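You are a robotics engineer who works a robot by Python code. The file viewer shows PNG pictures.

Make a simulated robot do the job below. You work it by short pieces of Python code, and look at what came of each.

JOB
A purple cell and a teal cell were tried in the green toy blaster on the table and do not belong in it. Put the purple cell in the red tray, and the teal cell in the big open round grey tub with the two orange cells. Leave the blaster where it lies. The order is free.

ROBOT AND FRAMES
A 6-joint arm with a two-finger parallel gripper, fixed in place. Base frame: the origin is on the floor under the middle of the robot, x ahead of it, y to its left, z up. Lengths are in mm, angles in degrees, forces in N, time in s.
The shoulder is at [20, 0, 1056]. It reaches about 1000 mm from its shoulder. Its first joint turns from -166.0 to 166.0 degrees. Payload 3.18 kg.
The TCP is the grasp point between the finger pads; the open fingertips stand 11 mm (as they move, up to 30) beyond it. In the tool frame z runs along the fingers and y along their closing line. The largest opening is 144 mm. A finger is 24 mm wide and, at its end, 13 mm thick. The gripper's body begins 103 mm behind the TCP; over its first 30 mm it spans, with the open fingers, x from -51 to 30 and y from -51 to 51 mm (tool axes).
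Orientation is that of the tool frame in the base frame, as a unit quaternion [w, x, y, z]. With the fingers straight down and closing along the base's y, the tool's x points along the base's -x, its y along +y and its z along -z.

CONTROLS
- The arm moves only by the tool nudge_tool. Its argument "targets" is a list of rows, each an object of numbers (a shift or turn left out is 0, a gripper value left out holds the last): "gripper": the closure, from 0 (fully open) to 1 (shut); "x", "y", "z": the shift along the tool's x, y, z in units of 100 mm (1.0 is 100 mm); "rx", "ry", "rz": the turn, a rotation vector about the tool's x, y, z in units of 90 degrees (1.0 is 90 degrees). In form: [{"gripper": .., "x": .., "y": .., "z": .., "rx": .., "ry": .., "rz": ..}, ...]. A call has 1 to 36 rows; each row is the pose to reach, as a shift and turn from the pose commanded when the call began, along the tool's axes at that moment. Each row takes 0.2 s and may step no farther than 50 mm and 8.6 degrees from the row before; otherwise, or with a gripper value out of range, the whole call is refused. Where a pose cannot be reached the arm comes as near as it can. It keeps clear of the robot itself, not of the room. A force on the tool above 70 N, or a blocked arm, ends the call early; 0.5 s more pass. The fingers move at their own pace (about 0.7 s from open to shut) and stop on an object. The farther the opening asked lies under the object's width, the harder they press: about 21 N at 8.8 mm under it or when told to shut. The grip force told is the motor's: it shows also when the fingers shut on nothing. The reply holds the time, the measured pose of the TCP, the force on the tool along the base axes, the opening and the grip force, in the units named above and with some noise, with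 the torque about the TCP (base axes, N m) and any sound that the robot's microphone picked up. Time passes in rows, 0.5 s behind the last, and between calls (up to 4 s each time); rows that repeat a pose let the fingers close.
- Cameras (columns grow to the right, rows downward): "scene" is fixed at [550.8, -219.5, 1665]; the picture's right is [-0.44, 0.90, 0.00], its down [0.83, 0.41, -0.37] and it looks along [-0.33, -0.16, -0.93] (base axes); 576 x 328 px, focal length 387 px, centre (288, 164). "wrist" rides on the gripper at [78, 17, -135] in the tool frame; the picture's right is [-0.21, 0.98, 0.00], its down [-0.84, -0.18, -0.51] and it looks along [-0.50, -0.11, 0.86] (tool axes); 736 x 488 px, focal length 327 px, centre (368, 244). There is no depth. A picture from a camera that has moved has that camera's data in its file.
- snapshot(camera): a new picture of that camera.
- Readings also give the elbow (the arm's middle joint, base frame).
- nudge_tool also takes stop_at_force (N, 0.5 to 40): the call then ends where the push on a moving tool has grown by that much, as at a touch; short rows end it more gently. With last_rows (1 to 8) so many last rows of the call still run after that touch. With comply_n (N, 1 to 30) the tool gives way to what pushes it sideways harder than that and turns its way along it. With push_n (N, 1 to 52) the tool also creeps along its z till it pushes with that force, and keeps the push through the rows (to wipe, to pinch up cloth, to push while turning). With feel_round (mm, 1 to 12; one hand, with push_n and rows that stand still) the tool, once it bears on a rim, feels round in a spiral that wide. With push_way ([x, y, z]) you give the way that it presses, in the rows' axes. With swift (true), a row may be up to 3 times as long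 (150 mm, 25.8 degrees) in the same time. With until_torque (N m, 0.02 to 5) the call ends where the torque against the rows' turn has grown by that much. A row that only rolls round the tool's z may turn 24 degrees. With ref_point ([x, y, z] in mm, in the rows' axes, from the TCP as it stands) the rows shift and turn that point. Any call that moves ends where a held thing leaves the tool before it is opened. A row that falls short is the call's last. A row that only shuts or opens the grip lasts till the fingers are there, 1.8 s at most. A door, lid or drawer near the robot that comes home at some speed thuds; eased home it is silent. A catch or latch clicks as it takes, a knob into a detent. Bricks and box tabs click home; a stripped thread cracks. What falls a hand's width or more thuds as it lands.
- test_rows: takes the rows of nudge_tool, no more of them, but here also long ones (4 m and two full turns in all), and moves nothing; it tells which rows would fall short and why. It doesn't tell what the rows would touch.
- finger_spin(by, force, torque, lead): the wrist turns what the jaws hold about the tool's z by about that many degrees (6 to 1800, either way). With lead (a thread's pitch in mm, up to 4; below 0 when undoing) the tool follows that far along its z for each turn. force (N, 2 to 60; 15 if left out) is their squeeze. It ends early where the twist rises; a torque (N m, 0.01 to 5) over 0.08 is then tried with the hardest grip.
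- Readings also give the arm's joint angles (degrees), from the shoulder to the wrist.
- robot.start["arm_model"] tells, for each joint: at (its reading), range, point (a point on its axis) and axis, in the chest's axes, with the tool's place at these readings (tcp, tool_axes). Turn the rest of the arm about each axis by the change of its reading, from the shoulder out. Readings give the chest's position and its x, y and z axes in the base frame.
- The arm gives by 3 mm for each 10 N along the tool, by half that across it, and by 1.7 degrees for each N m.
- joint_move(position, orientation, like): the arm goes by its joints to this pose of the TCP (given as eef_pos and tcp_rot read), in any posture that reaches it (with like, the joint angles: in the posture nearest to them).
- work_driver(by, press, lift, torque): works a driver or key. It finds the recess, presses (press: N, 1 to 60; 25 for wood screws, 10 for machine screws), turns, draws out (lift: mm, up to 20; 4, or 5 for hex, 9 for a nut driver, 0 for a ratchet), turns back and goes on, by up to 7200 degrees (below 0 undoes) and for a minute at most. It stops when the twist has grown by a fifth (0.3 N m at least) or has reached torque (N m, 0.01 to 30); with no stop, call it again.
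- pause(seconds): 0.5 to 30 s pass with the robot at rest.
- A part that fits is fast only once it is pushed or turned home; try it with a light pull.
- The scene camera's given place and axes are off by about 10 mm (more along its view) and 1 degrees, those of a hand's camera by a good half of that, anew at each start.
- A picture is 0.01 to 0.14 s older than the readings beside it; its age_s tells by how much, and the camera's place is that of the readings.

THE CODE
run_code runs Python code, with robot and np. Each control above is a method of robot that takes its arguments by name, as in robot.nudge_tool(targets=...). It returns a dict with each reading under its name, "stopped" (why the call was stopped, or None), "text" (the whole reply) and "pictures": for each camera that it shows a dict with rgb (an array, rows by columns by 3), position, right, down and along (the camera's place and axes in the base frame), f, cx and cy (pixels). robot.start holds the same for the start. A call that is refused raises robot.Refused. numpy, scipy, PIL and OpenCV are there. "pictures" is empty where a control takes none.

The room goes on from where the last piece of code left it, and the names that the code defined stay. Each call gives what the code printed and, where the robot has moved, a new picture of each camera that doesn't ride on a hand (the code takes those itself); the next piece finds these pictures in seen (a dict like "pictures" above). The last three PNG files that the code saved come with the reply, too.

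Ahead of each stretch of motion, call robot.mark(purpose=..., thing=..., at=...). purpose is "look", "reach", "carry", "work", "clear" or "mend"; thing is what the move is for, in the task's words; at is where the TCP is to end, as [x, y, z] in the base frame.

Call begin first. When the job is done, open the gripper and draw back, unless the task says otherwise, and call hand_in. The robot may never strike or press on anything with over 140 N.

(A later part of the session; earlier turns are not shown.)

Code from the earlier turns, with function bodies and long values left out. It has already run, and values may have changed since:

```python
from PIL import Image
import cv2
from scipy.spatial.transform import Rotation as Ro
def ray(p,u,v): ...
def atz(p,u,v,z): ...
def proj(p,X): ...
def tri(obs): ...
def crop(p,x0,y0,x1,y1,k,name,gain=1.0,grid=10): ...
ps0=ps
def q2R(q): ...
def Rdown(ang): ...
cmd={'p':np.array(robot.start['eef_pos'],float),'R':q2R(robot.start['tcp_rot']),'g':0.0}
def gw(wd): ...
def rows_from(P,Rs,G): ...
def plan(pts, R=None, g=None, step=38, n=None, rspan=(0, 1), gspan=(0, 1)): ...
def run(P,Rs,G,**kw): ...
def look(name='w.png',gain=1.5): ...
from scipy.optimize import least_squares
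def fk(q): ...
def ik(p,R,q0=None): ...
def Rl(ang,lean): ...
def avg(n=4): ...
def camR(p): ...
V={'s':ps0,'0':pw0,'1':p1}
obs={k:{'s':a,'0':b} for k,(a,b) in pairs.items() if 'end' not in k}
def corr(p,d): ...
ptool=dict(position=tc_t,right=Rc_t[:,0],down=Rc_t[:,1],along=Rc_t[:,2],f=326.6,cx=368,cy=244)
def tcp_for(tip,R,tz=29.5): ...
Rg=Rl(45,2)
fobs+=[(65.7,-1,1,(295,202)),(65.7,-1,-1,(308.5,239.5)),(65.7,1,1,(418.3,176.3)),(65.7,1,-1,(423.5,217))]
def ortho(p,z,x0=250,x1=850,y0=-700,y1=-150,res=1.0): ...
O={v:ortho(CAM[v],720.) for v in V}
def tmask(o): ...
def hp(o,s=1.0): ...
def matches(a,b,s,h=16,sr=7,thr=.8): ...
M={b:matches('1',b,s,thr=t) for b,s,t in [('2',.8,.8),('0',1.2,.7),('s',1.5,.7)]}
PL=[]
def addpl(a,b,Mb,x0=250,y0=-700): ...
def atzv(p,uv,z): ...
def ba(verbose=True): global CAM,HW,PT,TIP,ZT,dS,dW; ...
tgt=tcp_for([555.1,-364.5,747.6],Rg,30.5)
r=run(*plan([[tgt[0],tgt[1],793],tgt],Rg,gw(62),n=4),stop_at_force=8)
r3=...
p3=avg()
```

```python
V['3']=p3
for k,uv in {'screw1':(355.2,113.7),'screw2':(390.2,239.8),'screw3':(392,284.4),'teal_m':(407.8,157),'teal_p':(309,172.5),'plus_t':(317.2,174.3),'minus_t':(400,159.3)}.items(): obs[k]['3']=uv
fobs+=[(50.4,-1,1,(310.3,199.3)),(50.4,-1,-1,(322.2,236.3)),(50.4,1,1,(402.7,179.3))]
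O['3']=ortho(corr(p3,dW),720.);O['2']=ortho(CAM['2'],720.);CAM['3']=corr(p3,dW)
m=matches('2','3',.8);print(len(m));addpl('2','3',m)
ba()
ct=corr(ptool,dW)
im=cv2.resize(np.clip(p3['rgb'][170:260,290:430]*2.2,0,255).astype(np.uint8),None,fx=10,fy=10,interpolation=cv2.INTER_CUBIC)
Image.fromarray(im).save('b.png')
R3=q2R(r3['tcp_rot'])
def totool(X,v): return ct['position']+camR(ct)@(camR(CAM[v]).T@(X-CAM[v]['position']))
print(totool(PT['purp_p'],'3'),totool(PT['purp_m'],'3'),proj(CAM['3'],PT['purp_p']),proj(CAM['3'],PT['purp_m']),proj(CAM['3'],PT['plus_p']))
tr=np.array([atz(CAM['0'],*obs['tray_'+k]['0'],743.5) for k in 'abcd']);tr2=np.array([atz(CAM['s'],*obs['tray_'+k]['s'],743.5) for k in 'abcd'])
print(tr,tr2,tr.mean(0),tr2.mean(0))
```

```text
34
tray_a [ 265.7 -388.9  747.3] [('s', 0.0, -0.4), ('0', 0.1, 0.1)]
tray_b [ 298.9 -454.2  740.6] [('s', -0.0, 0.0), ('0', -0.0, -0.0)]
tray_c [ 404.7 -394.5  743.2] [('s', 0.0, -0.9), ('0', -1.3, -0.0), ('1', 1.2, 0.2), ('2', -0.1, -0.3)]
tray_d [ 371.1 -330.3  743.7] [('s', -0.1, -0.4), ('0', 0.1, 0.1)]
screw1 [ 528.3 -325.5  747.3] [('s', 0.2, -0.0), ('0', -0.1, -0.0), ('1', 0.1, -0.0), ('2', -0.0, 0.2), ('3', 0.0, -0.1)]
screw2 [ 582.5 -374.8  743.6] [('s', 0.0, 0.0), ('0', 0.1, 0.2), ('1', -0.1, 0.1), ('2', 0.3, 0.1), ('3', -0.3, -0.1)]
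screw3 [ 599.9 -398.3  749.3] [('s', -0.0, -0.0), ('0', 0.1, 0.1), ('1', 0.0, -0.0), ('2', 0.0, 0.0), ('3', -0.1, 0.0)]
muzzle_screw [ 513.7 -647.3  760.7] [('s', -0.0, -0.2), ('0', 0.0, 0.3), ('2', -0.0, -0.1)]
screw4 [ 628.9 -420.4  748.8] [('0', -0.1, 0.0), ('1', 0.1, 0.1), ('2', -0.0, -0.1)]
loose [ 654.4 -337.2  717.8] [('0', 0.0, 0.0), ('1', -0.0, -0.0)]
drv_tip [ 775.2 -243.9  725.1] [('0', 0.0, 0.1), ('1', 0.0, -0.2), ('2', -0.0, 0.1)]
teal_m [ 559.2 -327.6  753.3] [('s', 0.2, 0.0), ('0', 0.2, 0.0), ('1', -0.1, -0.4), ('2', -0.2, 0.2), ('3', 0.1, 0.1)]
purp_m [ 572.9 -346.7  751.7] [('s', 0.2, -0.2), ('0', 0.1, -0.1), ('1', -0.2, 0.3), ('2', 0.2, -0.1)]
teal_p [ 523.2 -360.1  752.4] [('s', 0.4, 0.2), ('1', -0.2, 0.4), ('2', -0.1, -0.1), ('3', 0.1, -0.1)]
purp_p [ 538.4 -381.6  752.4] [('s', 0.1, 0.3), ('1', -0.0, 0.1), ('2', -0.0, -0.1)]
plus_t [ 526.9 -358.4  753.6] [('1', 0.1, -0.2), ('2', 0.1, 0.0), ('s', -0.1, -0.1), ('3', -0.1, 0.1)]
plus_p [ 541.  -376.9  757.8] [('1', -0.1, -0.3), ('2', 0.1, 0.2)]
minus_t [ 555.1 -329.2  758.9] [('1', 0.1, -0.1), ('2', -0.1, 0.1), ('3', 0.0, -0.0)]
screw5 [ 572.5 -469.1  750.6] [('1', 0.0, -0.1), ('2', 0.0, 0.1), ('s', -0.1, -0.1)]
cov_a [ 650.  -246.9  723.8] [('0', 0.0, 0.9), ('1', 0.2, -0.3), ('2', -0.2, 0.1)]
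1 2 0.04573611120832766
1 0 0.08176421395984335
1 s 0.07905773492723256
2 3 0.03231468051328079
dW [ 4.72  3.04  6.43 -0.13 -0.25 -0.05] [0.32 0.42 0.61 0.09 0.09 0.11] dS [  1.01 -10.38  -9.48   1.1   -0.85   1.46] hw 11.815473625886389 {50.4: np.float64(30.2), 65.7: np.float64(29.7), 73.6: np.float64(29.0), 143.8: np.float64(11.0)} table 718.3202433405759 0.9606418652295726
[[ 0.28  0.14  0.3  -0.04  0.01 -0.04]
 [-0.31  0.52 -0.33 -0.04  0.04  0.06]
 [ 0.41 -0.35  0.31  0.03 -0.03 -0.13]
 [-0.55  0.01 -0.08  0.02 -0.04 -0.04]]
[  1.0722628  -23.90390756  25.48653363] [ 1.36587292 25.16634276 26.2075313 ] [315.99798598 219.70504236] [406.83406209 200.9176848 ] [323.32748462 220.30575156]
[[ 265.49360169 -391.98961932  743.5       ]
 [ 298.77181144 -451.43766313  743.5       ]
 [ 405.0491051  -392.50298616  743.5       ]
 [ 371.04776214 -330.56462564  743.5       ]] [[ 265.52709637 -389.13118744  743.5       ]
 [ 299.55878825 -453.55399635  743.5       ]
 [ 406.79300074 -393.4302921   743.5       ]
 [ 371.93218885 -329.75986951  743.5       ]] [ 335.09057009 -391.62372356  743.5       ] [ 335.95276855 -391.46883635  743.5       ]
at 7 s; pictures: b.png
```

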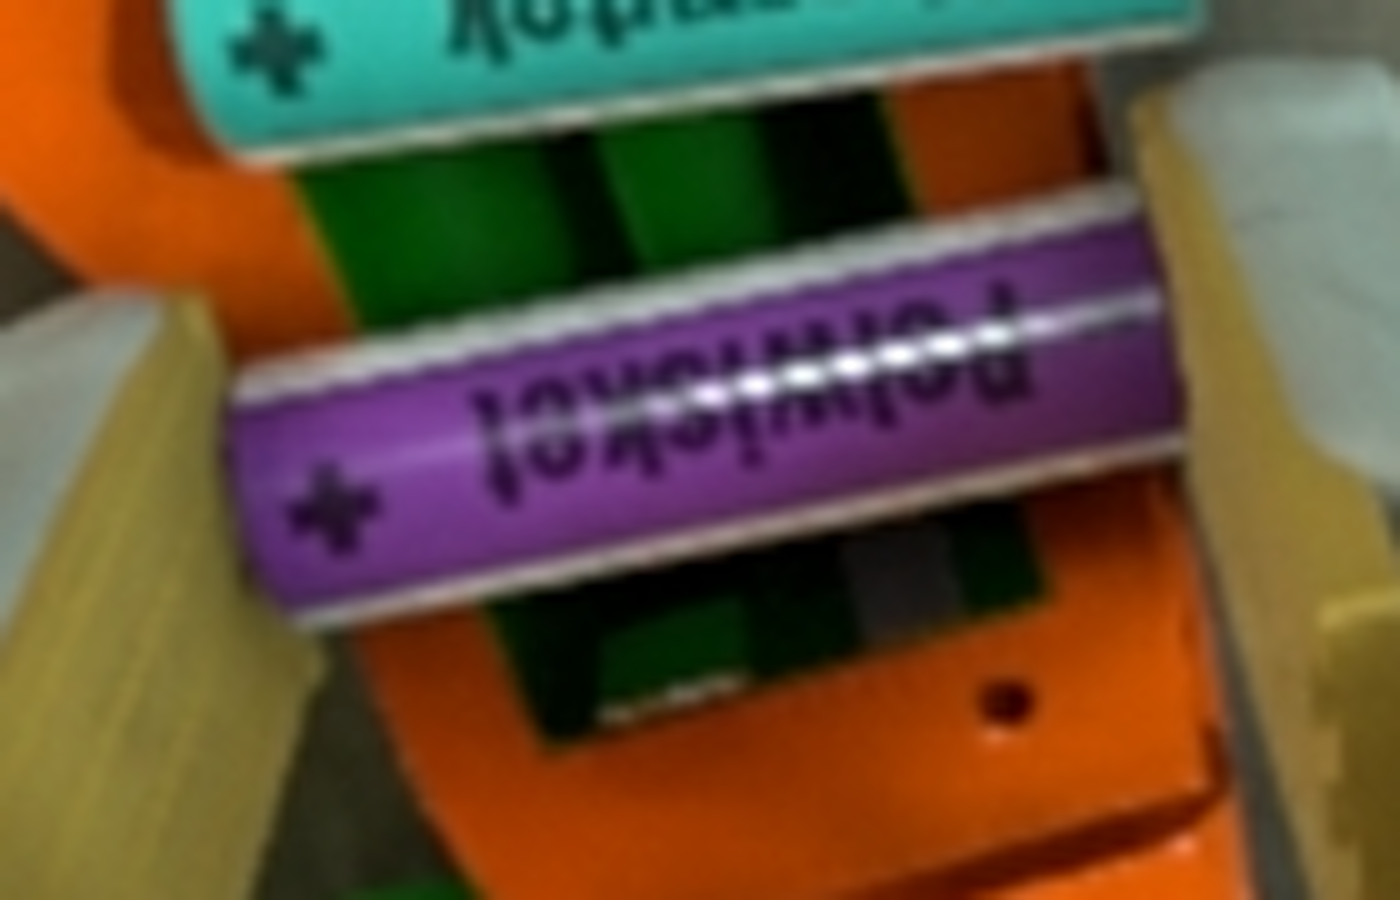

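```python
a=cmd['p'].copy(); Rt=Rl(29.3,0); tray=np.array([335.5,-391.5])
P,Rs,G=plan([a+[0,0,50],a+[0,0,85],[*tray,865],[*tray,830],[*tray,762]],Rt,step=36,rspan=(.12,.8))
print(np.round(P,1).tolist(),[round(ik(p,R)[5],1) for p,R in zip(P,Rs)])
t=robot.test_rows(targets=rows_from(P,Rs,G))['text'];print(t)
if 'would fall short' not in t:
    robot.mark(purpose='carry',thing='purple cell',at=[*tray,753.5])
    r4=run(P,Rs,G); p4=avg(); crop(p4,0,0,736,488,2,'w.png',1.5,0)
```

```text
[[554.3, -363.7, 783.3], [553.2, -363.9, 797.9], [544.2, -365.0, 817.9], [521.5, -367.9, 834.0], [490.7, -371.8, 843.2], [456.2, -376.2, 847.0], [420.6, -380.7, 845.9], [386.5, -385.0, 839.4], [357.6, -388.7, 825.5], [340.5, -390.9, 803.6], [336.0, -391.4, 781.8], [335.5, -391.5, 767.2], [335.5, -391.5, 762.0]] [np.float64(48.5), np.float64(49.6), np.float64(50.5), np.float64(49.9), np.float64(48.1), np.float64(45.8), np.float64(43.3), np.float64(40.4), np.float64(37.2), np.float64(33.6), np.float64(30.9), np.float64(29.2), np.float64(28.7)]
every row is in reach
time: 9.9
eef_pos: [335.4, -392.1, 762.7]
tcp_rot: [-0.002, 0.506, 0.862, 0.0]
ft_force: [0.4, -0.5, -0.5]
torque: [0.03, 0.02, -0.02]
width: 50.4
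grip_force: 16.8
joint angles: [51.2, 45.5, 0.0, 105.6, -0.1, 29.2, 9.7]
elbow: [210.4, -243.2, 1305.1]
joints allow a turn about the tool's z of: [160.0, -180.0]
chest position: [0.6, -1.4, 1056.8]
chest axes: [[1.0, 0.0, 0.0], [0.0, 1.0, 0.0], [0.0, 0.0, 1.0]]
stopped: None | cmd [ 335.5 -391.5  762. ]
at 10 s; pictures: scene, w.png
```

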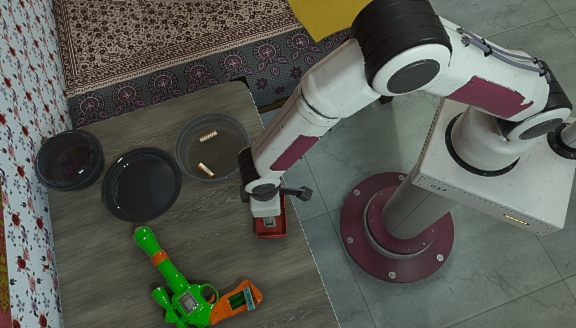

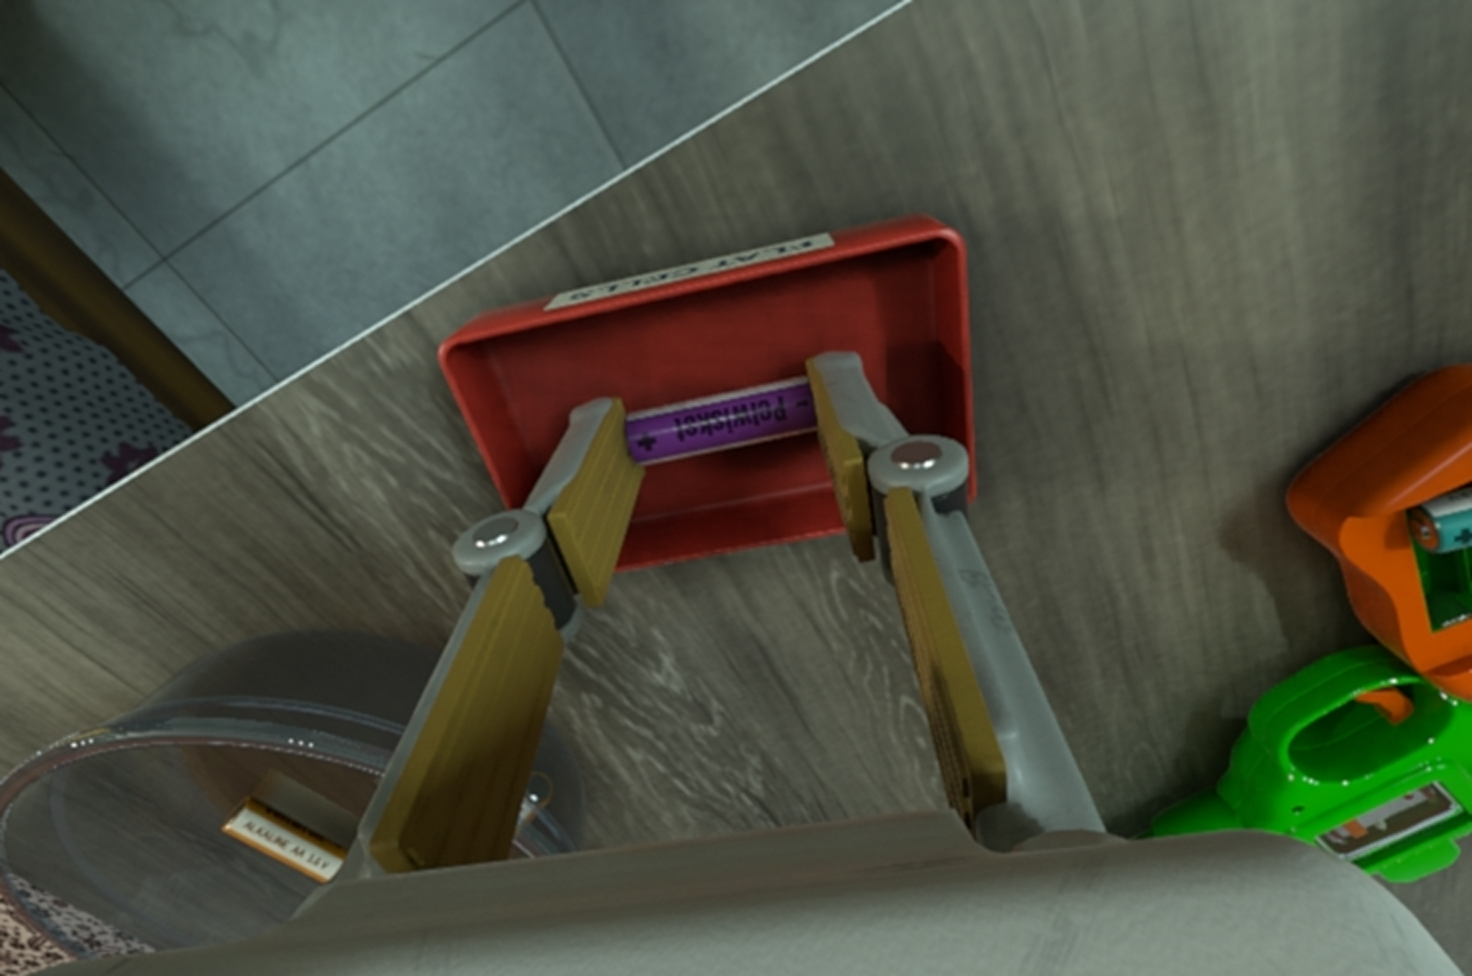

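```python
zs=[759.5,757,755.3,754,753,752.2,751.5]
r=run([np.array([*tray,z]) for z in zs],[Rt]*len(zs),[cmd['g']]*len(zs),stop_at_force=2.5)
if r['stopped']: cmd['p'][2]=r['eef_pos'][2]
p5=avg(); crop(p5,200,90,520,320,4,'a.png',1.8,0)
```

```text
time: 11.3
eef_pos: [336.2, -392.6, 756.3]
tcp_rot: [-0.001, 0.506, 0.862, 0.001]
ft_force: [0.9, -0.6, 0.6]
torque: [0.0, -0.02, -0.02]
width: 50.4
grip_force: 17.2
joint angles: [51.1, 46.3, 0.0, 105.4, 0.0, 28.5, 9.6]
elbow: [215.7, -242.6, 1297.9]
joints allow a turn about the tool's z of: [160.0, -180.0]
chest position: [0.6, -1.4, 1056.8]
chest axes: [[1.0, 0.0, 0.0], [0.0, 1.0, 0.0], [0.0, 0.0, 1.0]]
stopped in row 5: the force on the tool changed by as much as was asked; the commanded pose now lies on the row's line, as far along as the tool got
stopped: stopped in row 5: the force on the tool changed by as much as was asked; the commanded pose now lies on the row's line, as far along as the tool got | cmd [ 335.5 -391.5  751.5]
at 11 s; pictures: scene, a.png
```

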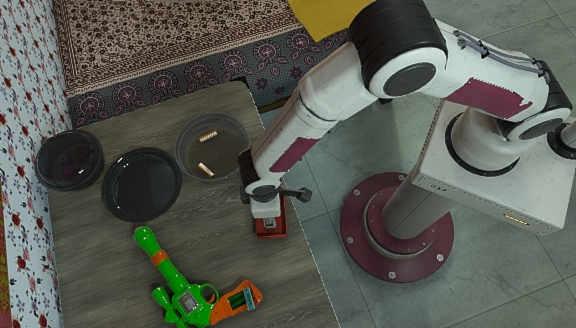

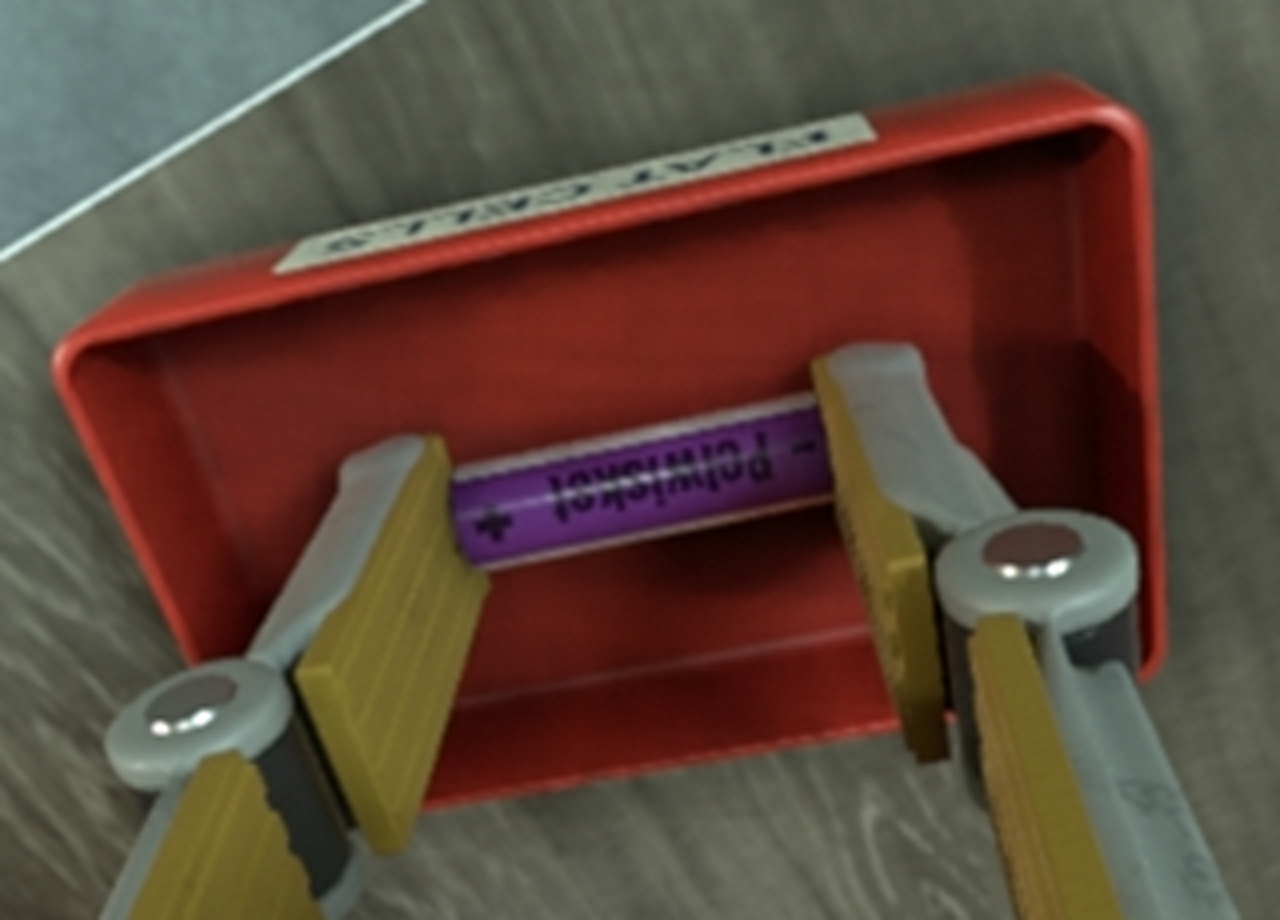

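```python
C5=corr(p5,dW);C4=corr(p4,dW)
crop(p4,630,170,736,340,7,'a.png',2.0)
crop(p3,265,90,415,210,8,'b.png',1.9)
ps5=robot.snapshot(camera='scene')['pictures']['scene']
crop(ps0,165,100,265,195,11,'c.png',1.8)
print(proj(C4,PT['teal_p']),proj(C4,PT['plus_t']),proj(C4,PT['screw5']))
```

```text
[720.21064429 266.05487056] [730.66276481 266.4584288 ] [648.1050162  402.84515624]
at 11 s; pictures: a.png, b.png, c.png
```

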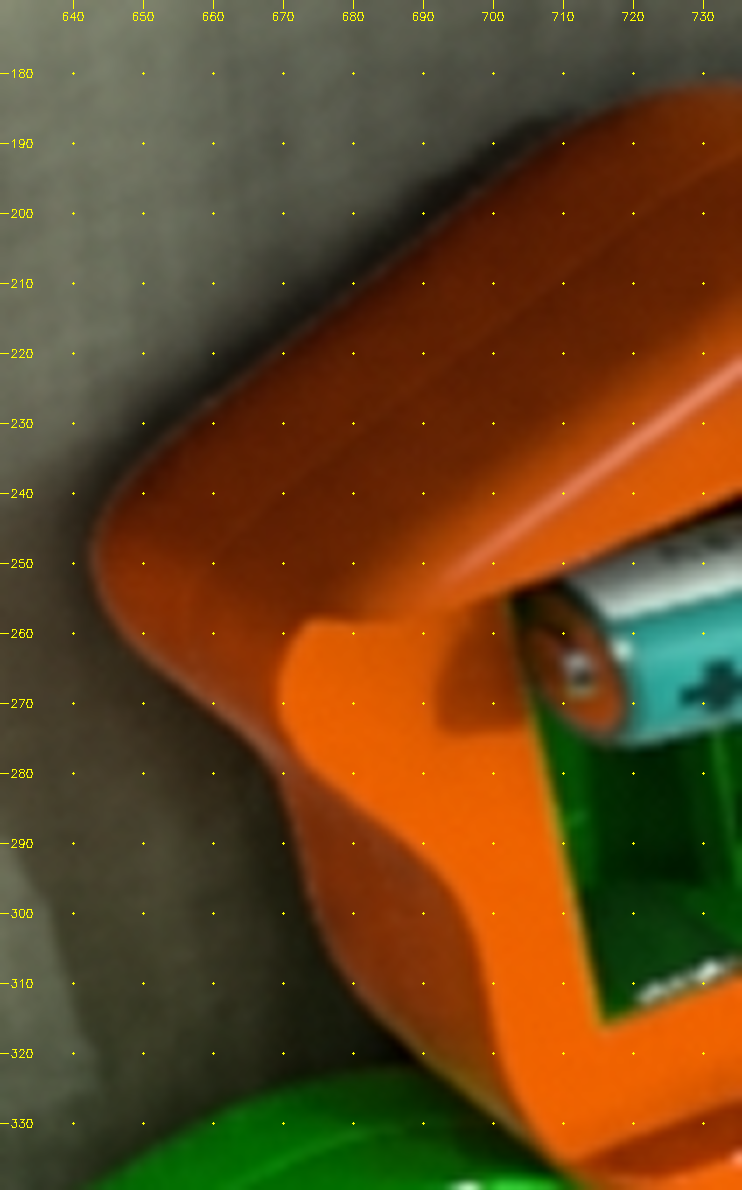

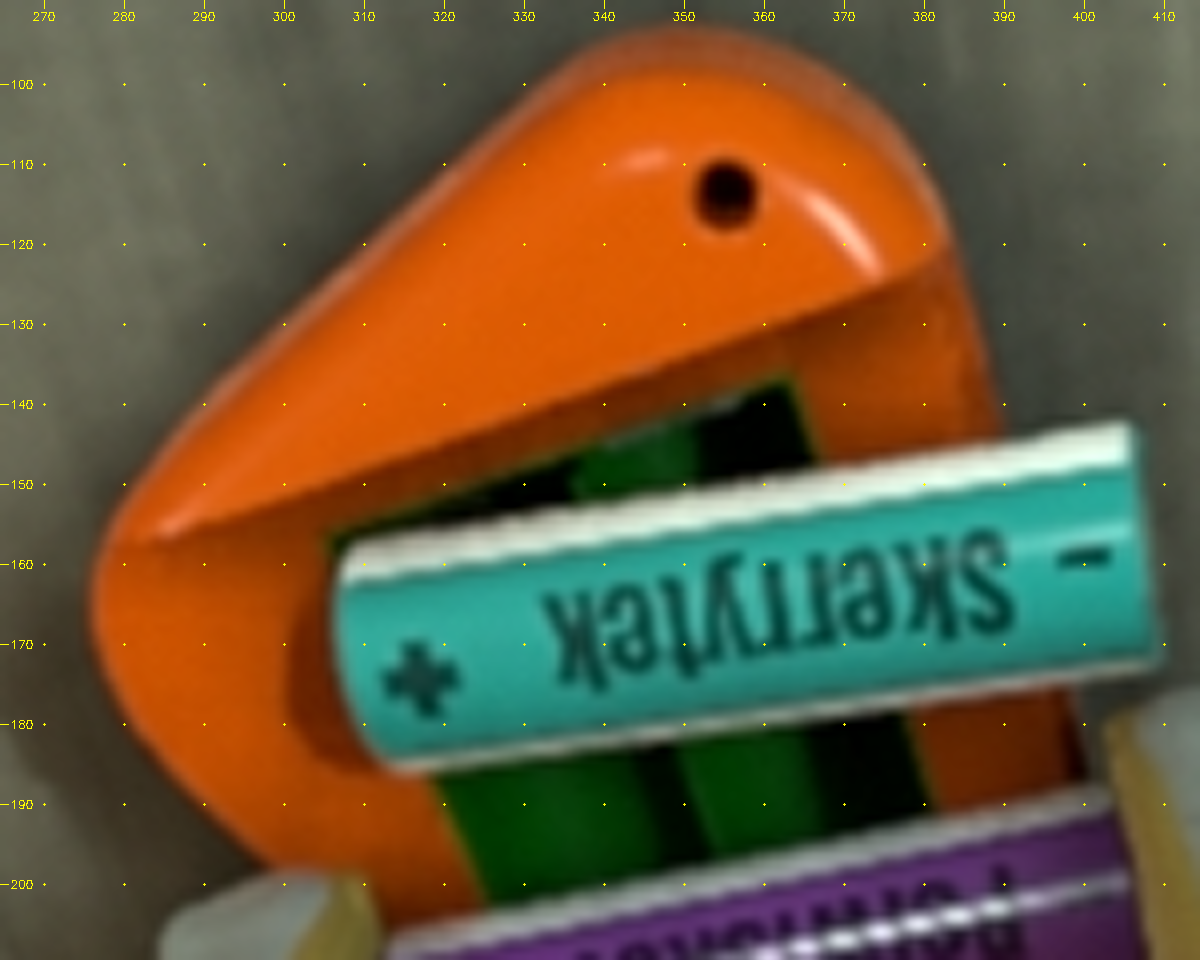

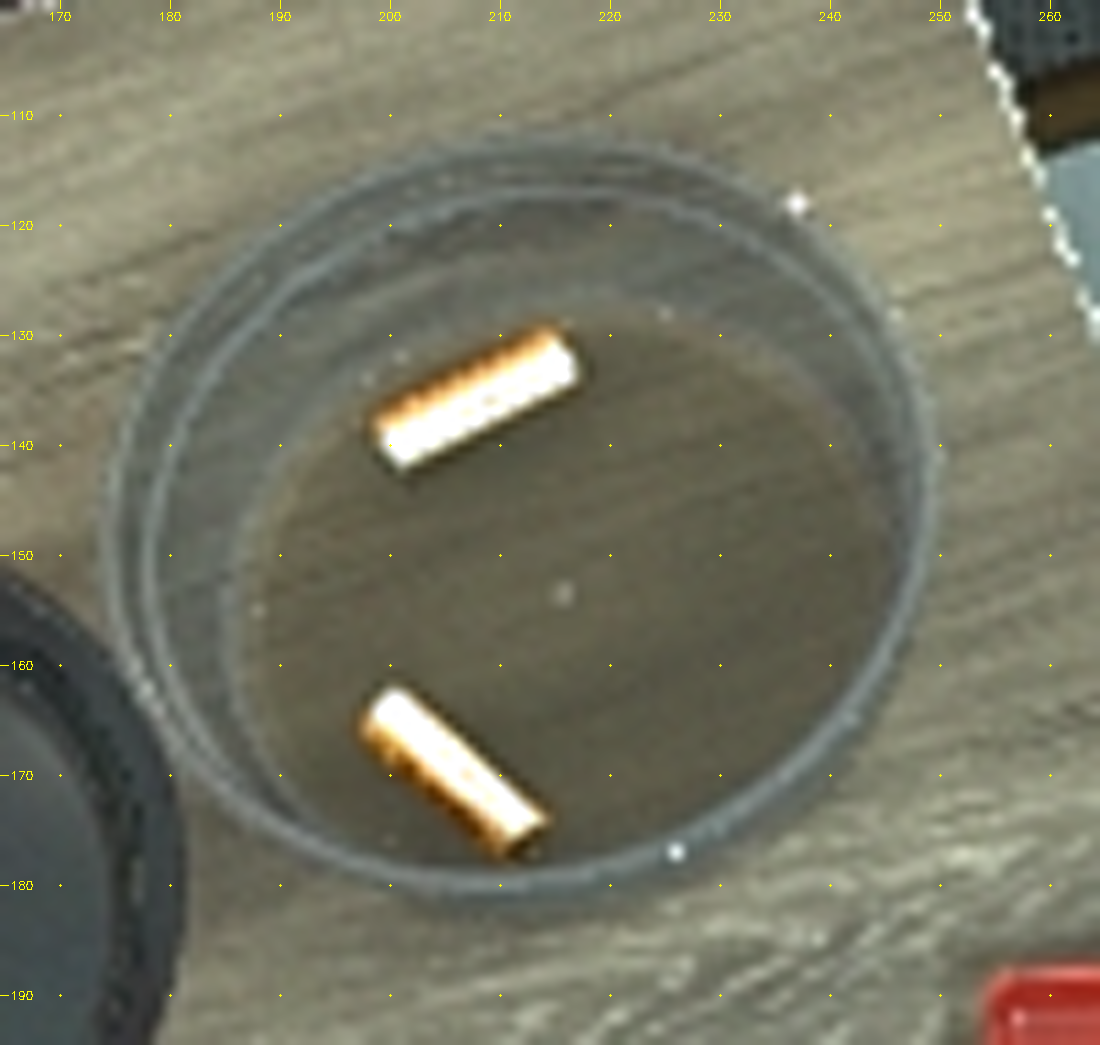

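```python
V['4']=p4;CAM['4']=C4
O['4']=ortho(C4,720.);O['1']=ortho(CAM['1'],720.);O['0']=ortho(CAM['0'],720.);O['2']=ortho(CAM['2'],720.);O['s']=ortho(CAM['s'],720.)
for a_,s_ in (('1',.8),('0',1.2),('2',.8)):
    m=matches(a_,'4',s_,thr=.7);print(len(m))
    if m: addpl(a_,'4',m)
obs['teal_p']['4']=(711.8,265.3); obs['plus_t']['4']=(731,267.6)
obs['teal_p']['3']=(311,171.6);obs['teal_p']['2']=(313.8,158.8);obs['teal_p']['1']=(337.8,140.3)
obs['bay_a']={'1':(357.6,192),'2':(343,225.7),'3':(344.2,244.6),'4':(715.5,316.2)}
obs['bay_b']={'1':(334,130.5),'2':(309.5,145.3),'3':(305.6,156.7),'4':(702.3,254.5)}
obs['bay_c']={'1':(371.8,117.3),'2':(360,128.2),'3':(363.2,136.7)}
obs['bay_d']={'1':(391.7,181.3),'2':(387.8,211.7),'3':(394.3,229.3)}
obs['step_l']={'3':(277.5,158.5),'4':(673.5,258.2)}
ba()
d=PT['teal_m']-PT['teal_p'];print((PT['teal_m']+PT['teal_p'])/2,np.linalg.norm(d),np.degrees(np.arctan2(d[1],d[0])),np.degrees(np.arcsin(d[2]/np.linalg.norm(d))))
crop(p5,680,235,736,300,16,'a.png',2.2)
crop(p4,680,235,736,300,16,'b.png',2.2)
```

```text
12
14
14
tray_a [ 265.9 -388.8  747.5] [('s', 0.0, -0.4), ('0', 0.1, 0.1)]
tray_b [ 299.1 -454.1  740.8] [('s', -0.0, 0.1), ('0', -0.0, -0.0)]
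tray_c [ 404.8 -394.4  743.5] [('s', 0.0, -0.9), ('0', -1.4, -0.0), ('1', 1.2, 0.3), ('2', -0.1, -0.4)]
tray_d [ 371.2 -330.3  743.9] [('s', -0.1, -0.4), ('0', 0.1, 0.1)]
screw1 [ 528.3 -325.5  747.4] [('s', 0.2, -0.1), ('0', -0.1, -0.1), ('1', 0.0, 0.0), ('2', -0.0, 0.1), ('3', 0.0, -0.1)]
screw2 [ 582.4 -374.7  743.8] [('s', 0.0, 0.0), ('0', 0.1, 0.2), ('1', -0.1, 0.1), ('2', 0.3, 0.0), ('3', -0.3, -0.1)]
screw3 [ 599.9 -398.2  749.5] [('s', -0.0, -0.0), ('0', 0.1, 0.1), ('1', 0.0, -0.0), ('2', 0.0, 0.0), ('3', -0.1, 0.0)]
muzzle_screw [ 513.8 -647.   760.8] [('s', -0.1, -0.2), ('0', 0.0, 0.3), ('2', -0.0, -0.1)]
screw4 [ 628.9 -420.2  749.1] [('0', -0.1, 0.0), ('1', 0.1, 0.1), ('2', -0.0, -0.1)]
loose [ 654.3 -337.1  718. ] [('0', -0.0, -0.0), ('1', 0.0, 0.0)]
drv_tip [ 775.1 -243.8  725.3] [('0', 0.0, 0.1), ('1', 0.0, -0.2), ('2', -0.0, 0.1)]
teal_m [ 559.2 -327.5  753.4] [('s', 0.3, 0.0), ('0', 0.1, 0.0), ('1', -0.1, -0.4), ('2', -0.1, 0.2), ('3', 0.1, 0.1)]
purp_m [ 572.9 -346.7  751.9] [('s', 0.2, -0.2), ('0', 0.0, -0.1), ('1', -0.2, 0.3), ('2', 0.2, -0.1)]
teal_p [ 524.  -361.3  747.7] [('s', 0.1, 0.4), ('1', -0.5, 0.2), ('2', 0.1, 0.1), ('3', -0.1, 0.1), ('4', 0.1, -1.2)]
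purp_p [ 538.4 -381.5  752.7] [('s', 0.1, 0.3), ('1', -0.1, 0.1), ('2', -0.0, -0.1)]
plus_t [ 526.9 -358.5  753.6] [('1', 0.0, -0.1), ('2', 0.0, 0.0), ('s', -0.1, -0.1), ('3', -0.0, 0.1), ('4', 0.0, -0.1)]
plus_p [ 540.9 -376.8  758.3] [('1', -0.1, -0.3), ('2', 0.1, 0.2)]
minus_t [ 555.1 -329.2  759.1] [('1', 0.0, -0.1), ('2', -0.1, 0.1), ('3', 0.0, -0.0)]
screw5 [ 572.5 -469.   750.8] [('1', 0.0, -0.1), ('2', 0.0, 0.1), ('s', -0.0, -0.1)]
cov_a [ 650.  -246.8  724. ] [('0', 0.0, 0.9), ('1', 0.2, -0.3), ('2', -0.2, 0.1)]
bay_a [ 561.4 -391.9  744.2] [('1', -0.0, 0.3), ('2', 0.2, -0.1), ('3', -0.1, -0.1), ('4', 0.0, -0.0)]
bay_b [ 518.3 -357.4  743.5] [('1', -0.2, 0.1), ('2', -0.2, 0.5), ('3', 0.1, 0.0), ('4', 0.1, -3.0)]
bay_c [ 537.9 -333.8  741. ] [('1', -0.1, -0.1), ('2', -0.1, -0.0), ('3', 0.2, 0.1)]
bay_d [ 580.7 -367.9  743.1] [('1', 0.1, -0.0), ('2', 0.0, 0.0), ('3', -0.1, 0.0)]
step_l [ 506.7 -365.7  743.7] [('3', 0.1, -0.3), ('4', -0.1, 0.4)]
1 2 0.05899606727686546
1 0 0.07562825883354662
1 s 0.08070460332589846
2 3 0.034516910475389295
1 4 0.09143910421093437
0 4 0.04678065156821276
2 4 0.0526976546562139
dW [ 4.66  3.09  6.43 -0.11 -0.23 -0.07] [0.29 0.41 0.61 0.08 0.08 0.1 ] dS [ -0.16 -10.73  -9.31   1.08  -0.79   1.43] hw 11.817002268683634 {50.4: np.float64(30.3), 65.7: np.float64(29.8), 73.6: np.float64(29.0), 143.8: np.float64(11.0)} table 718.5810610578816 0.8999816563313149
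[[ 0.23  0.24  0.35 -0.06  0.   -0.02]
 [-0.3   0.57 -0.41 -0.05  0.04  0.08]
 [ 0.43 -0.28  0.21  0.03 -0.03 -0.12]
 [-0.53  0.06 -0.2   0.01 -0.04 -0.03]
 [-0.07 -0.2   0.24  0.02 -0.   -0.06]]
[ 541.57837972 -344.41157207  750.55180271] 49.08140832243367 43.82836849864928 6.738387772017009
at 11 s; pictures: a.png, b.png
```

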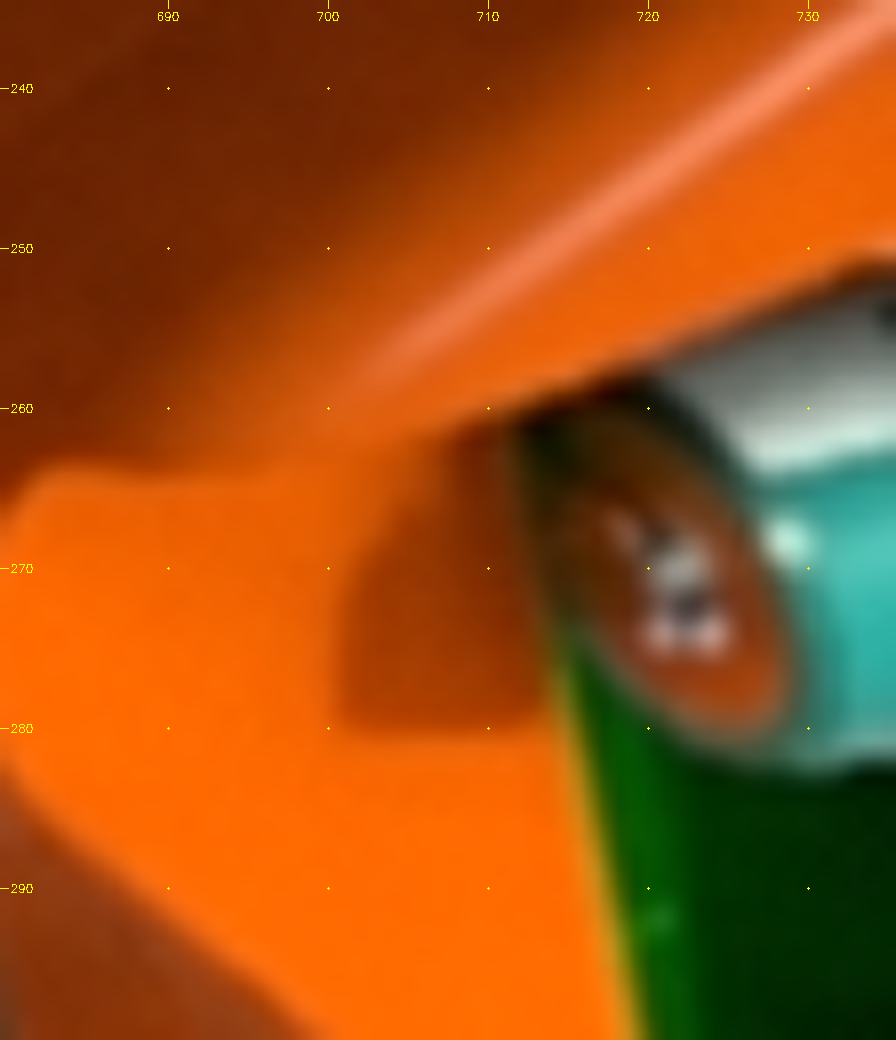

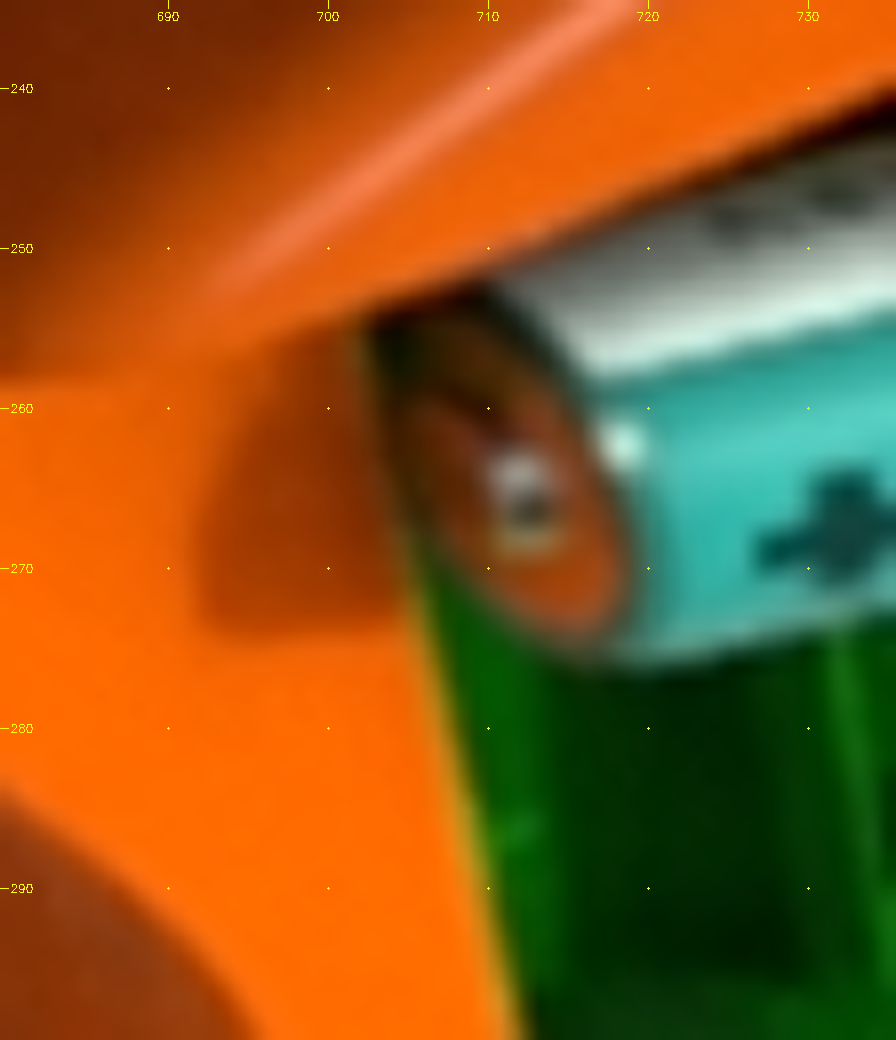

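```python
robot.mark(purpose='clear',thing='purple cell',at=cmd['p'].tolist())
r=run([cmd['p']],[cmd['R']],[gw(61)])
Rg2=Rdown(43.8)@Ro.from_euler('x',-3,degrees=True).as_matrix(); print(Rg2.round(3))
grasp2=tcp_for([544.7,-348.4,747.0],Rg2,30.3); pre=grasp2+[0,0,20]
a=cmd['p'].copy()
P,Rs,G=plan([a+[0,0,65],a+[0,0,100],pre+[0,0,60],pre+[0,0,35],pre],Rg2,step=36,rspan=(.2,.9))
print(np.round(P,1).tolist(),[float(round(ik(p,R)[5],1)) for p,R in zip(P,Rs)])
t=robot.test_rows(targets=rows_from(P,Rs,G))['text'];print(t)
if 'would fall short' not in t and r['width']>57 and Rg2[2,1]>0:
    robot.mark(purpose='reach',thing='teal cell',at=grasp2.tolist())
    r6=run(P,Rs,G); p6=avg(); crop(p6,0,0,736,488,2,'w.png',1.5,0); crop(p6,270,120,450,270,7,'a.png',1.7)
    C6=corr(p6,dW); print({k:proj(C6,PT[k]).round(1) for k in ('teal_p','teal_m','plus_t','minus_t','screw1','screw2','bay_a','step_l')})
```

```text
time: 12.3
eef_pos: [336.1, -392.6, 756.3]
tcp_rot: [-0.001, 0.506, 0.862, 0.001]
ft_force: [-0.9, 0.1, 0.2]
mean force: [0.22, 0.07, 0.1]
torque: [0.01, 0.0, 0.01]
width: 60.4
grip_force: 0.0
joint angles: [51.1, 46.3, 0.0, 105.4, 0.0, 28.5, 9.7]
elbow: [215.7, -242.6, 1297.9]
joints allow a turn about the tool's z of: [160.0, -180.0]
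chest position: [0.6, -1.4, 1056.8]
chest axes: [[1.0, 0.0, 0.0], [0.0, 1.0, 0.0], [0.0, 0.0, 1.0]]
stopped: None | cmd [ 335.5 -391.5  756.3]
[[-0.692  0.721  0.038]
 [ 0.722  0.691  0.036]
 [ 0.     0.052 -0.999]]
[[335.5, -391.5, 762.0], [336.1, -391.4, 777.6], [342.0, -390.2, 800.3], [361.7, -386.2, 821.7], [391.9, -380.1, 834.8], [426.3, -373.2, 841.3], [461.1, -366.1, 842.9], [494.0, -359.5, 840.1], [522.0, -353.9, 832.4], [539.8, -350.2, 818.0], [543.5, -349.5, 802.9], [543.6, -349.5, 797.3]] [28.7, 30.4, 33.3, 37.0, 40.4, 43.5, 46.3, 48.7, 50.5, 50.9, 49.9, 49.4]
every row is in reach
time: 15.3
eef_pos: [545.0, -349.8, 797.7]
tcp_rot: [0.009, 0.392, 0.919, 0.026]
ft_force: [0.7, -0.6, -0.7]
torque: [0.02, 0.02, 0.01]
width: 60.4
grip_force: 0.0
joint angles: [35.0, 55.3, 0.0, 74.4, 4.0, 49.9, 8.6]
elbow: [302.4, -201.4, 1248.7]
joints allow a turn about the tool's z of: [160.0, -180.0]
chest position: [0.6, -1.4, 1056.8]
chest axes: [[1.0, 0.0, 0.0], [0.0, 1.0, 0.0], [0.0, 0.0, 1.0]]
stopped: None | cmd [ 543.6 -349.5  797.3]
{'teal_p': array([317.5, 194.1]), 'teal_m': array([400.4, 179.1]), 'plus_t': array([323.5, 196.2]), 'minus_t': array([394. , 181.4]), 'screw1': array([354.8, 144.7]), 'screw2': array([387.1, 250.5]), 'bay_a': array([346.8, 256.3]), 'step_l': array([288.3, 183.5])}
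at 15 s; pictures: scene, w.png, a.png
```

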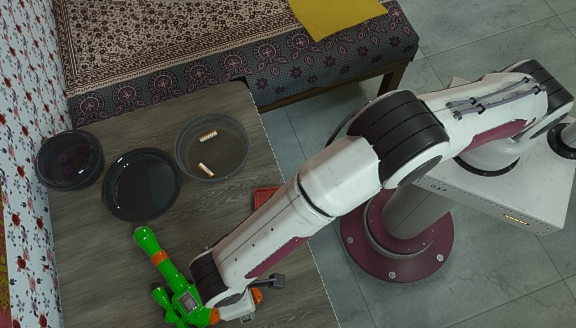

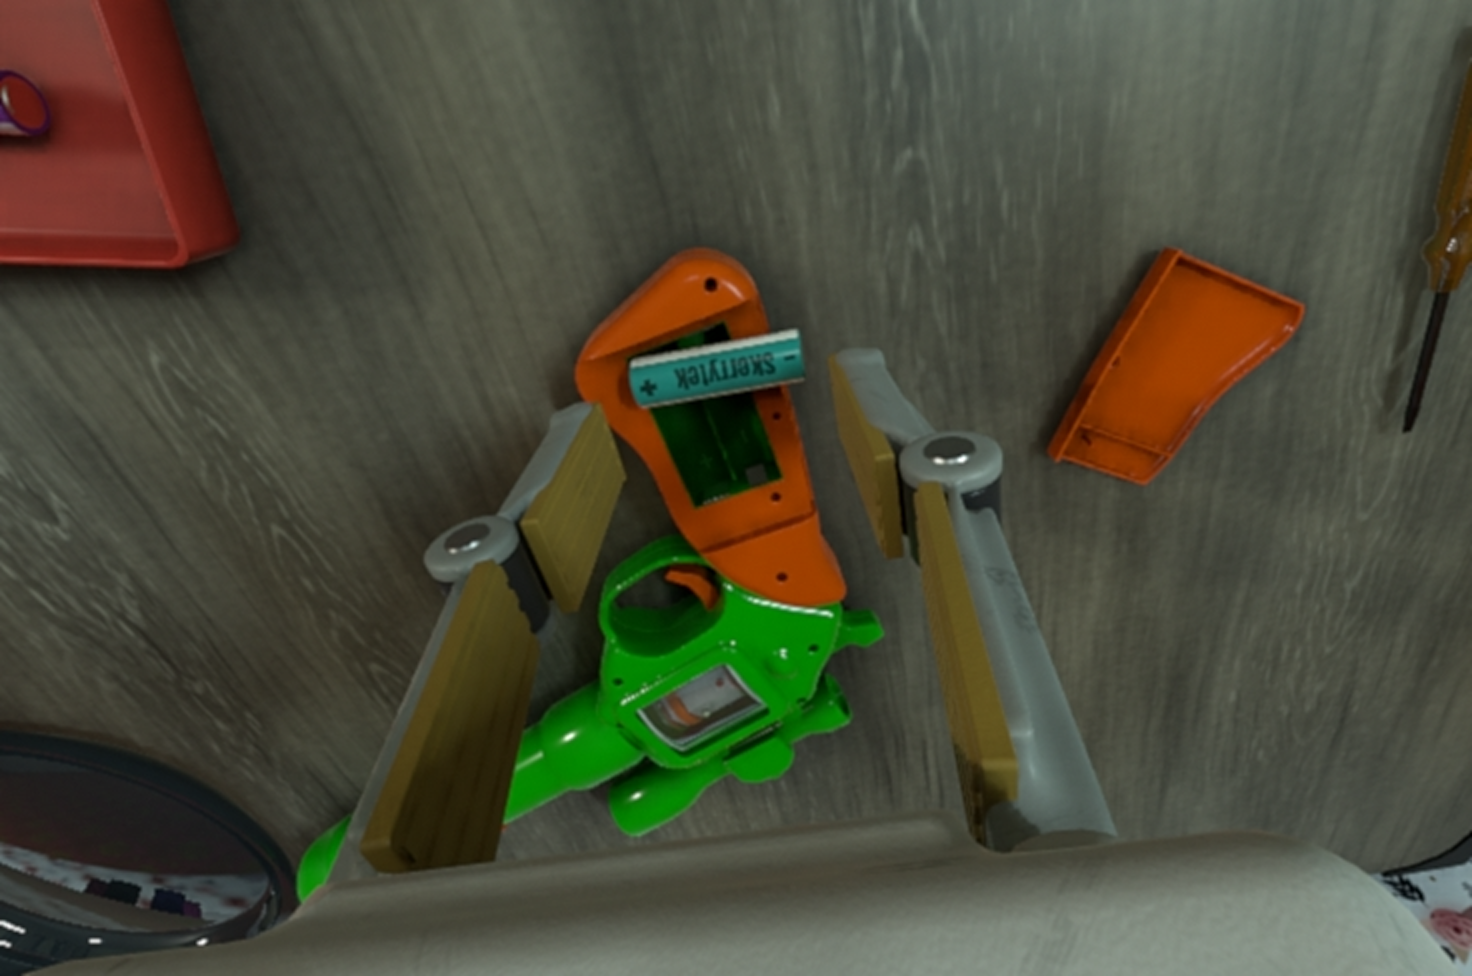

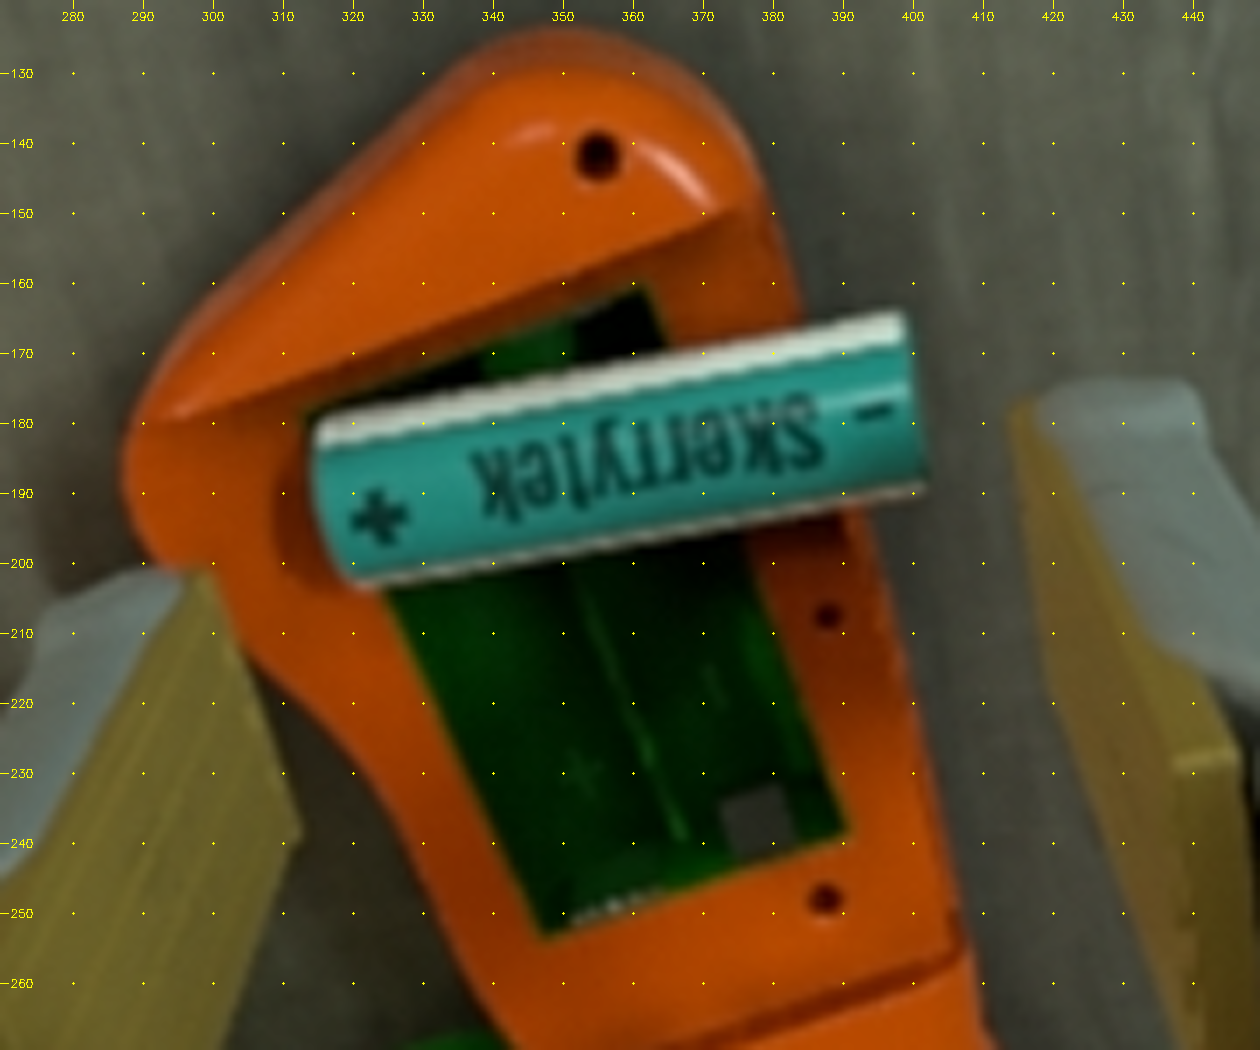

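```python
V['6']=p6;CAM['6']=C6;O['6']=ortho(C6,720.)
for a_ in ('1','2'):
    O[a_]=ortho(CAM[a_],720.);m=matches(a_,'6',.8);print(len(m));addpl(a_,'6',m)
del obs['bay_b']['4']
for k,uv in {'screw1':(355,141.8),'screw2':(387.5,248),'plus_t':(323.7,193.4),'minus_t':(394.3,178.5),'teal_m':(400.6,176.6),'teal_p':(318,191.3),'bay_a':(347.3,253.8),'bay_d':(391,238.4),'bay_c':(361.8,160.3),'bay_b':(313,178.5)}.items(): obs[k]['6']=uv
ba(False); ct=corr(ptool,dW)
for k in ('teal_p','teal_m','step_l','bay_b','bay_a','bay_c','bay_d','screw1','screw2'): print(k,PT[k].round(1),totool(PT[k],'6').round(1))
# actual tool pose from the camera fit
Ra=camR(CAM['6'])@camR(ct).T; pa=CAM['6']['position']-Ra@ct['position']; print(pa,pa+Ra[:,2]*30.3,Ra.round(3))
Ra3=camR(CAM['3'])@camR(ct).T; pa3=CAM['3']['position']-Ra3@ct['position']; print(pa3,pa3+Ra3[:,2]*30.3)
```

```text
29
32
dW [ 4.67  3.07  6.4  -0.12 -0.24 -0.08] [0.27 0.4  0.61 0.08 0.08 0.1 ] dS [ -0.22 -10.45  -9.13   1.09  -0.78   1.41] hw 11.819865093938294 {50.4: np.float64(30.2), 65.7: np.float64(29.7), 73.6: np.float64(28.9), 143.8: np.float64(11.0)} table 718.618230508309 0.8720979922278975
[[ 0.24  0.18  0.38 -0.04  0.02 -0.02]
 [-0.28  0.4  -0.47 -0.03  0.05  0.08]
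 [ 0.41 -0.48  0.13  0.04 -0.02 -0.13]
 [-0.54 -0.13 -0.28  0.03 -0.03 -0.04]
 [-0.04 -0.3   0.23  0.04 -0.   -0.06]
 [-0.01  1.01  0.13 -0.1  -0.05  0.  ]]
teal_p [ 523.9 -361.1  747.6] [  7.9 -24.2  49.4]
teal_m [ 559.  -327.4  753.4] [ 8.  24.7 46.2]
step_l [ 506.6 -365.5  743.7] [ 16.7 -39.9  52.6]
bay_b [ 518.1 -356.3  745.7] [ 15.4 -25.2  51.4]
bay_a [ 561.3 -391.7  744.1] [-40.1 -18.6  53.1]
bay_c [ 537.8 -333.7  740.6] [18.1  4.4 58.1]
bay_d [ 580.6 -367.7  743. ] [-36.1  11.9  55.8]
screw1 [ 528.1 -325.3  747.5] [30.8  3.5 51.1]
screw2 [ 582.3 -374.4  743.9] [-42.2   8.4  54.8]
[ 545.04864478 -351.97858547  798.25756562] [ 546.16019274 -350.79024697  768.00128837] [[-0.692  0.721  0.037]
 [ 0.722  0.691  0.039]
 [ 0.003  0.054 -0.999]]
[ 555.33773178 -364.6098109   778.04996756] [ 556.10204491 -365.33628643  747.76832198]
at 15 s; pictures: none, as the robot has not moved
```

```python
a=cmd['p'].copy(); tgt=a+Rg2@[2.8,-0.4,21.0]
robot.mark(purpose='reach',thing='teal cell',at=tgt.tolist())
r=run(*plan([a+Rg2@[2.8,-.4,10],tgt],n=5),stop_at_force=4)
if r['stopped'] is None:
    r7=run([cmd['p']],[cmd['R']],[gw(42)])
p7=avg(); crop(p7,260,120,460,290,6,'a.png',1.9)
```

```text
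time: 16.9
eef_pos: [542.6, -345.9, 776.8]
tcp_rot: [0.01, 0.392, 0.92, 0.024]
ft_force: [0.2, -0.9, 3.0]
torque: [-0.05, 0.03, -0.01]
width: 60.7
grip_force: 0.1
joint angles: [34.9, 56.8, 0.0, 75.4, 4.0, 47.5, 8.5]
elbow: [305.8, -199.8, 1241.9]
joints allow a turn about the tool's z of: [160.0, -180.0]
chest position: [0.6, -1.4, 1056.8]
chest axes: [[1.0, 0.0, 0.0], [0.0, 1.0, 0.0], [0.0, 0.0, 1.0]]
stopped: None | cmd [ 542.1 -347.   776.3]
time: 17.7
eef_pos: [542.6, -346.2, 776.9]
tcp_rot: [0.009, 0.392, 0.92, 0.023]
ft_force: [-0.2, -1.5, 3.1]
mean force: [-0.1, -0.02, 2.3]
torque: [-0.06, 0.03, -0.02]
width: 51.0
grip_force: 16.6
joint angles: [34.8, 56.8, 0.0, 75.3, 3.8, 47.5, 8.7]
elbow: [305.8, -199.8, 1241.9]
joints allow a turn about the tool's z of: [160.0, -180.0]
chest position: [0.6, -1.4, 1056.8]
chest axes: [[1.0, 0.0, 0.0], [0.0, 1.0, 0.0], [0.0, 0.0, 1.0]]
stopped: None | cmd [ 542.1 -347.   776.3]
at 18 s; pictures: scene, a.png
```

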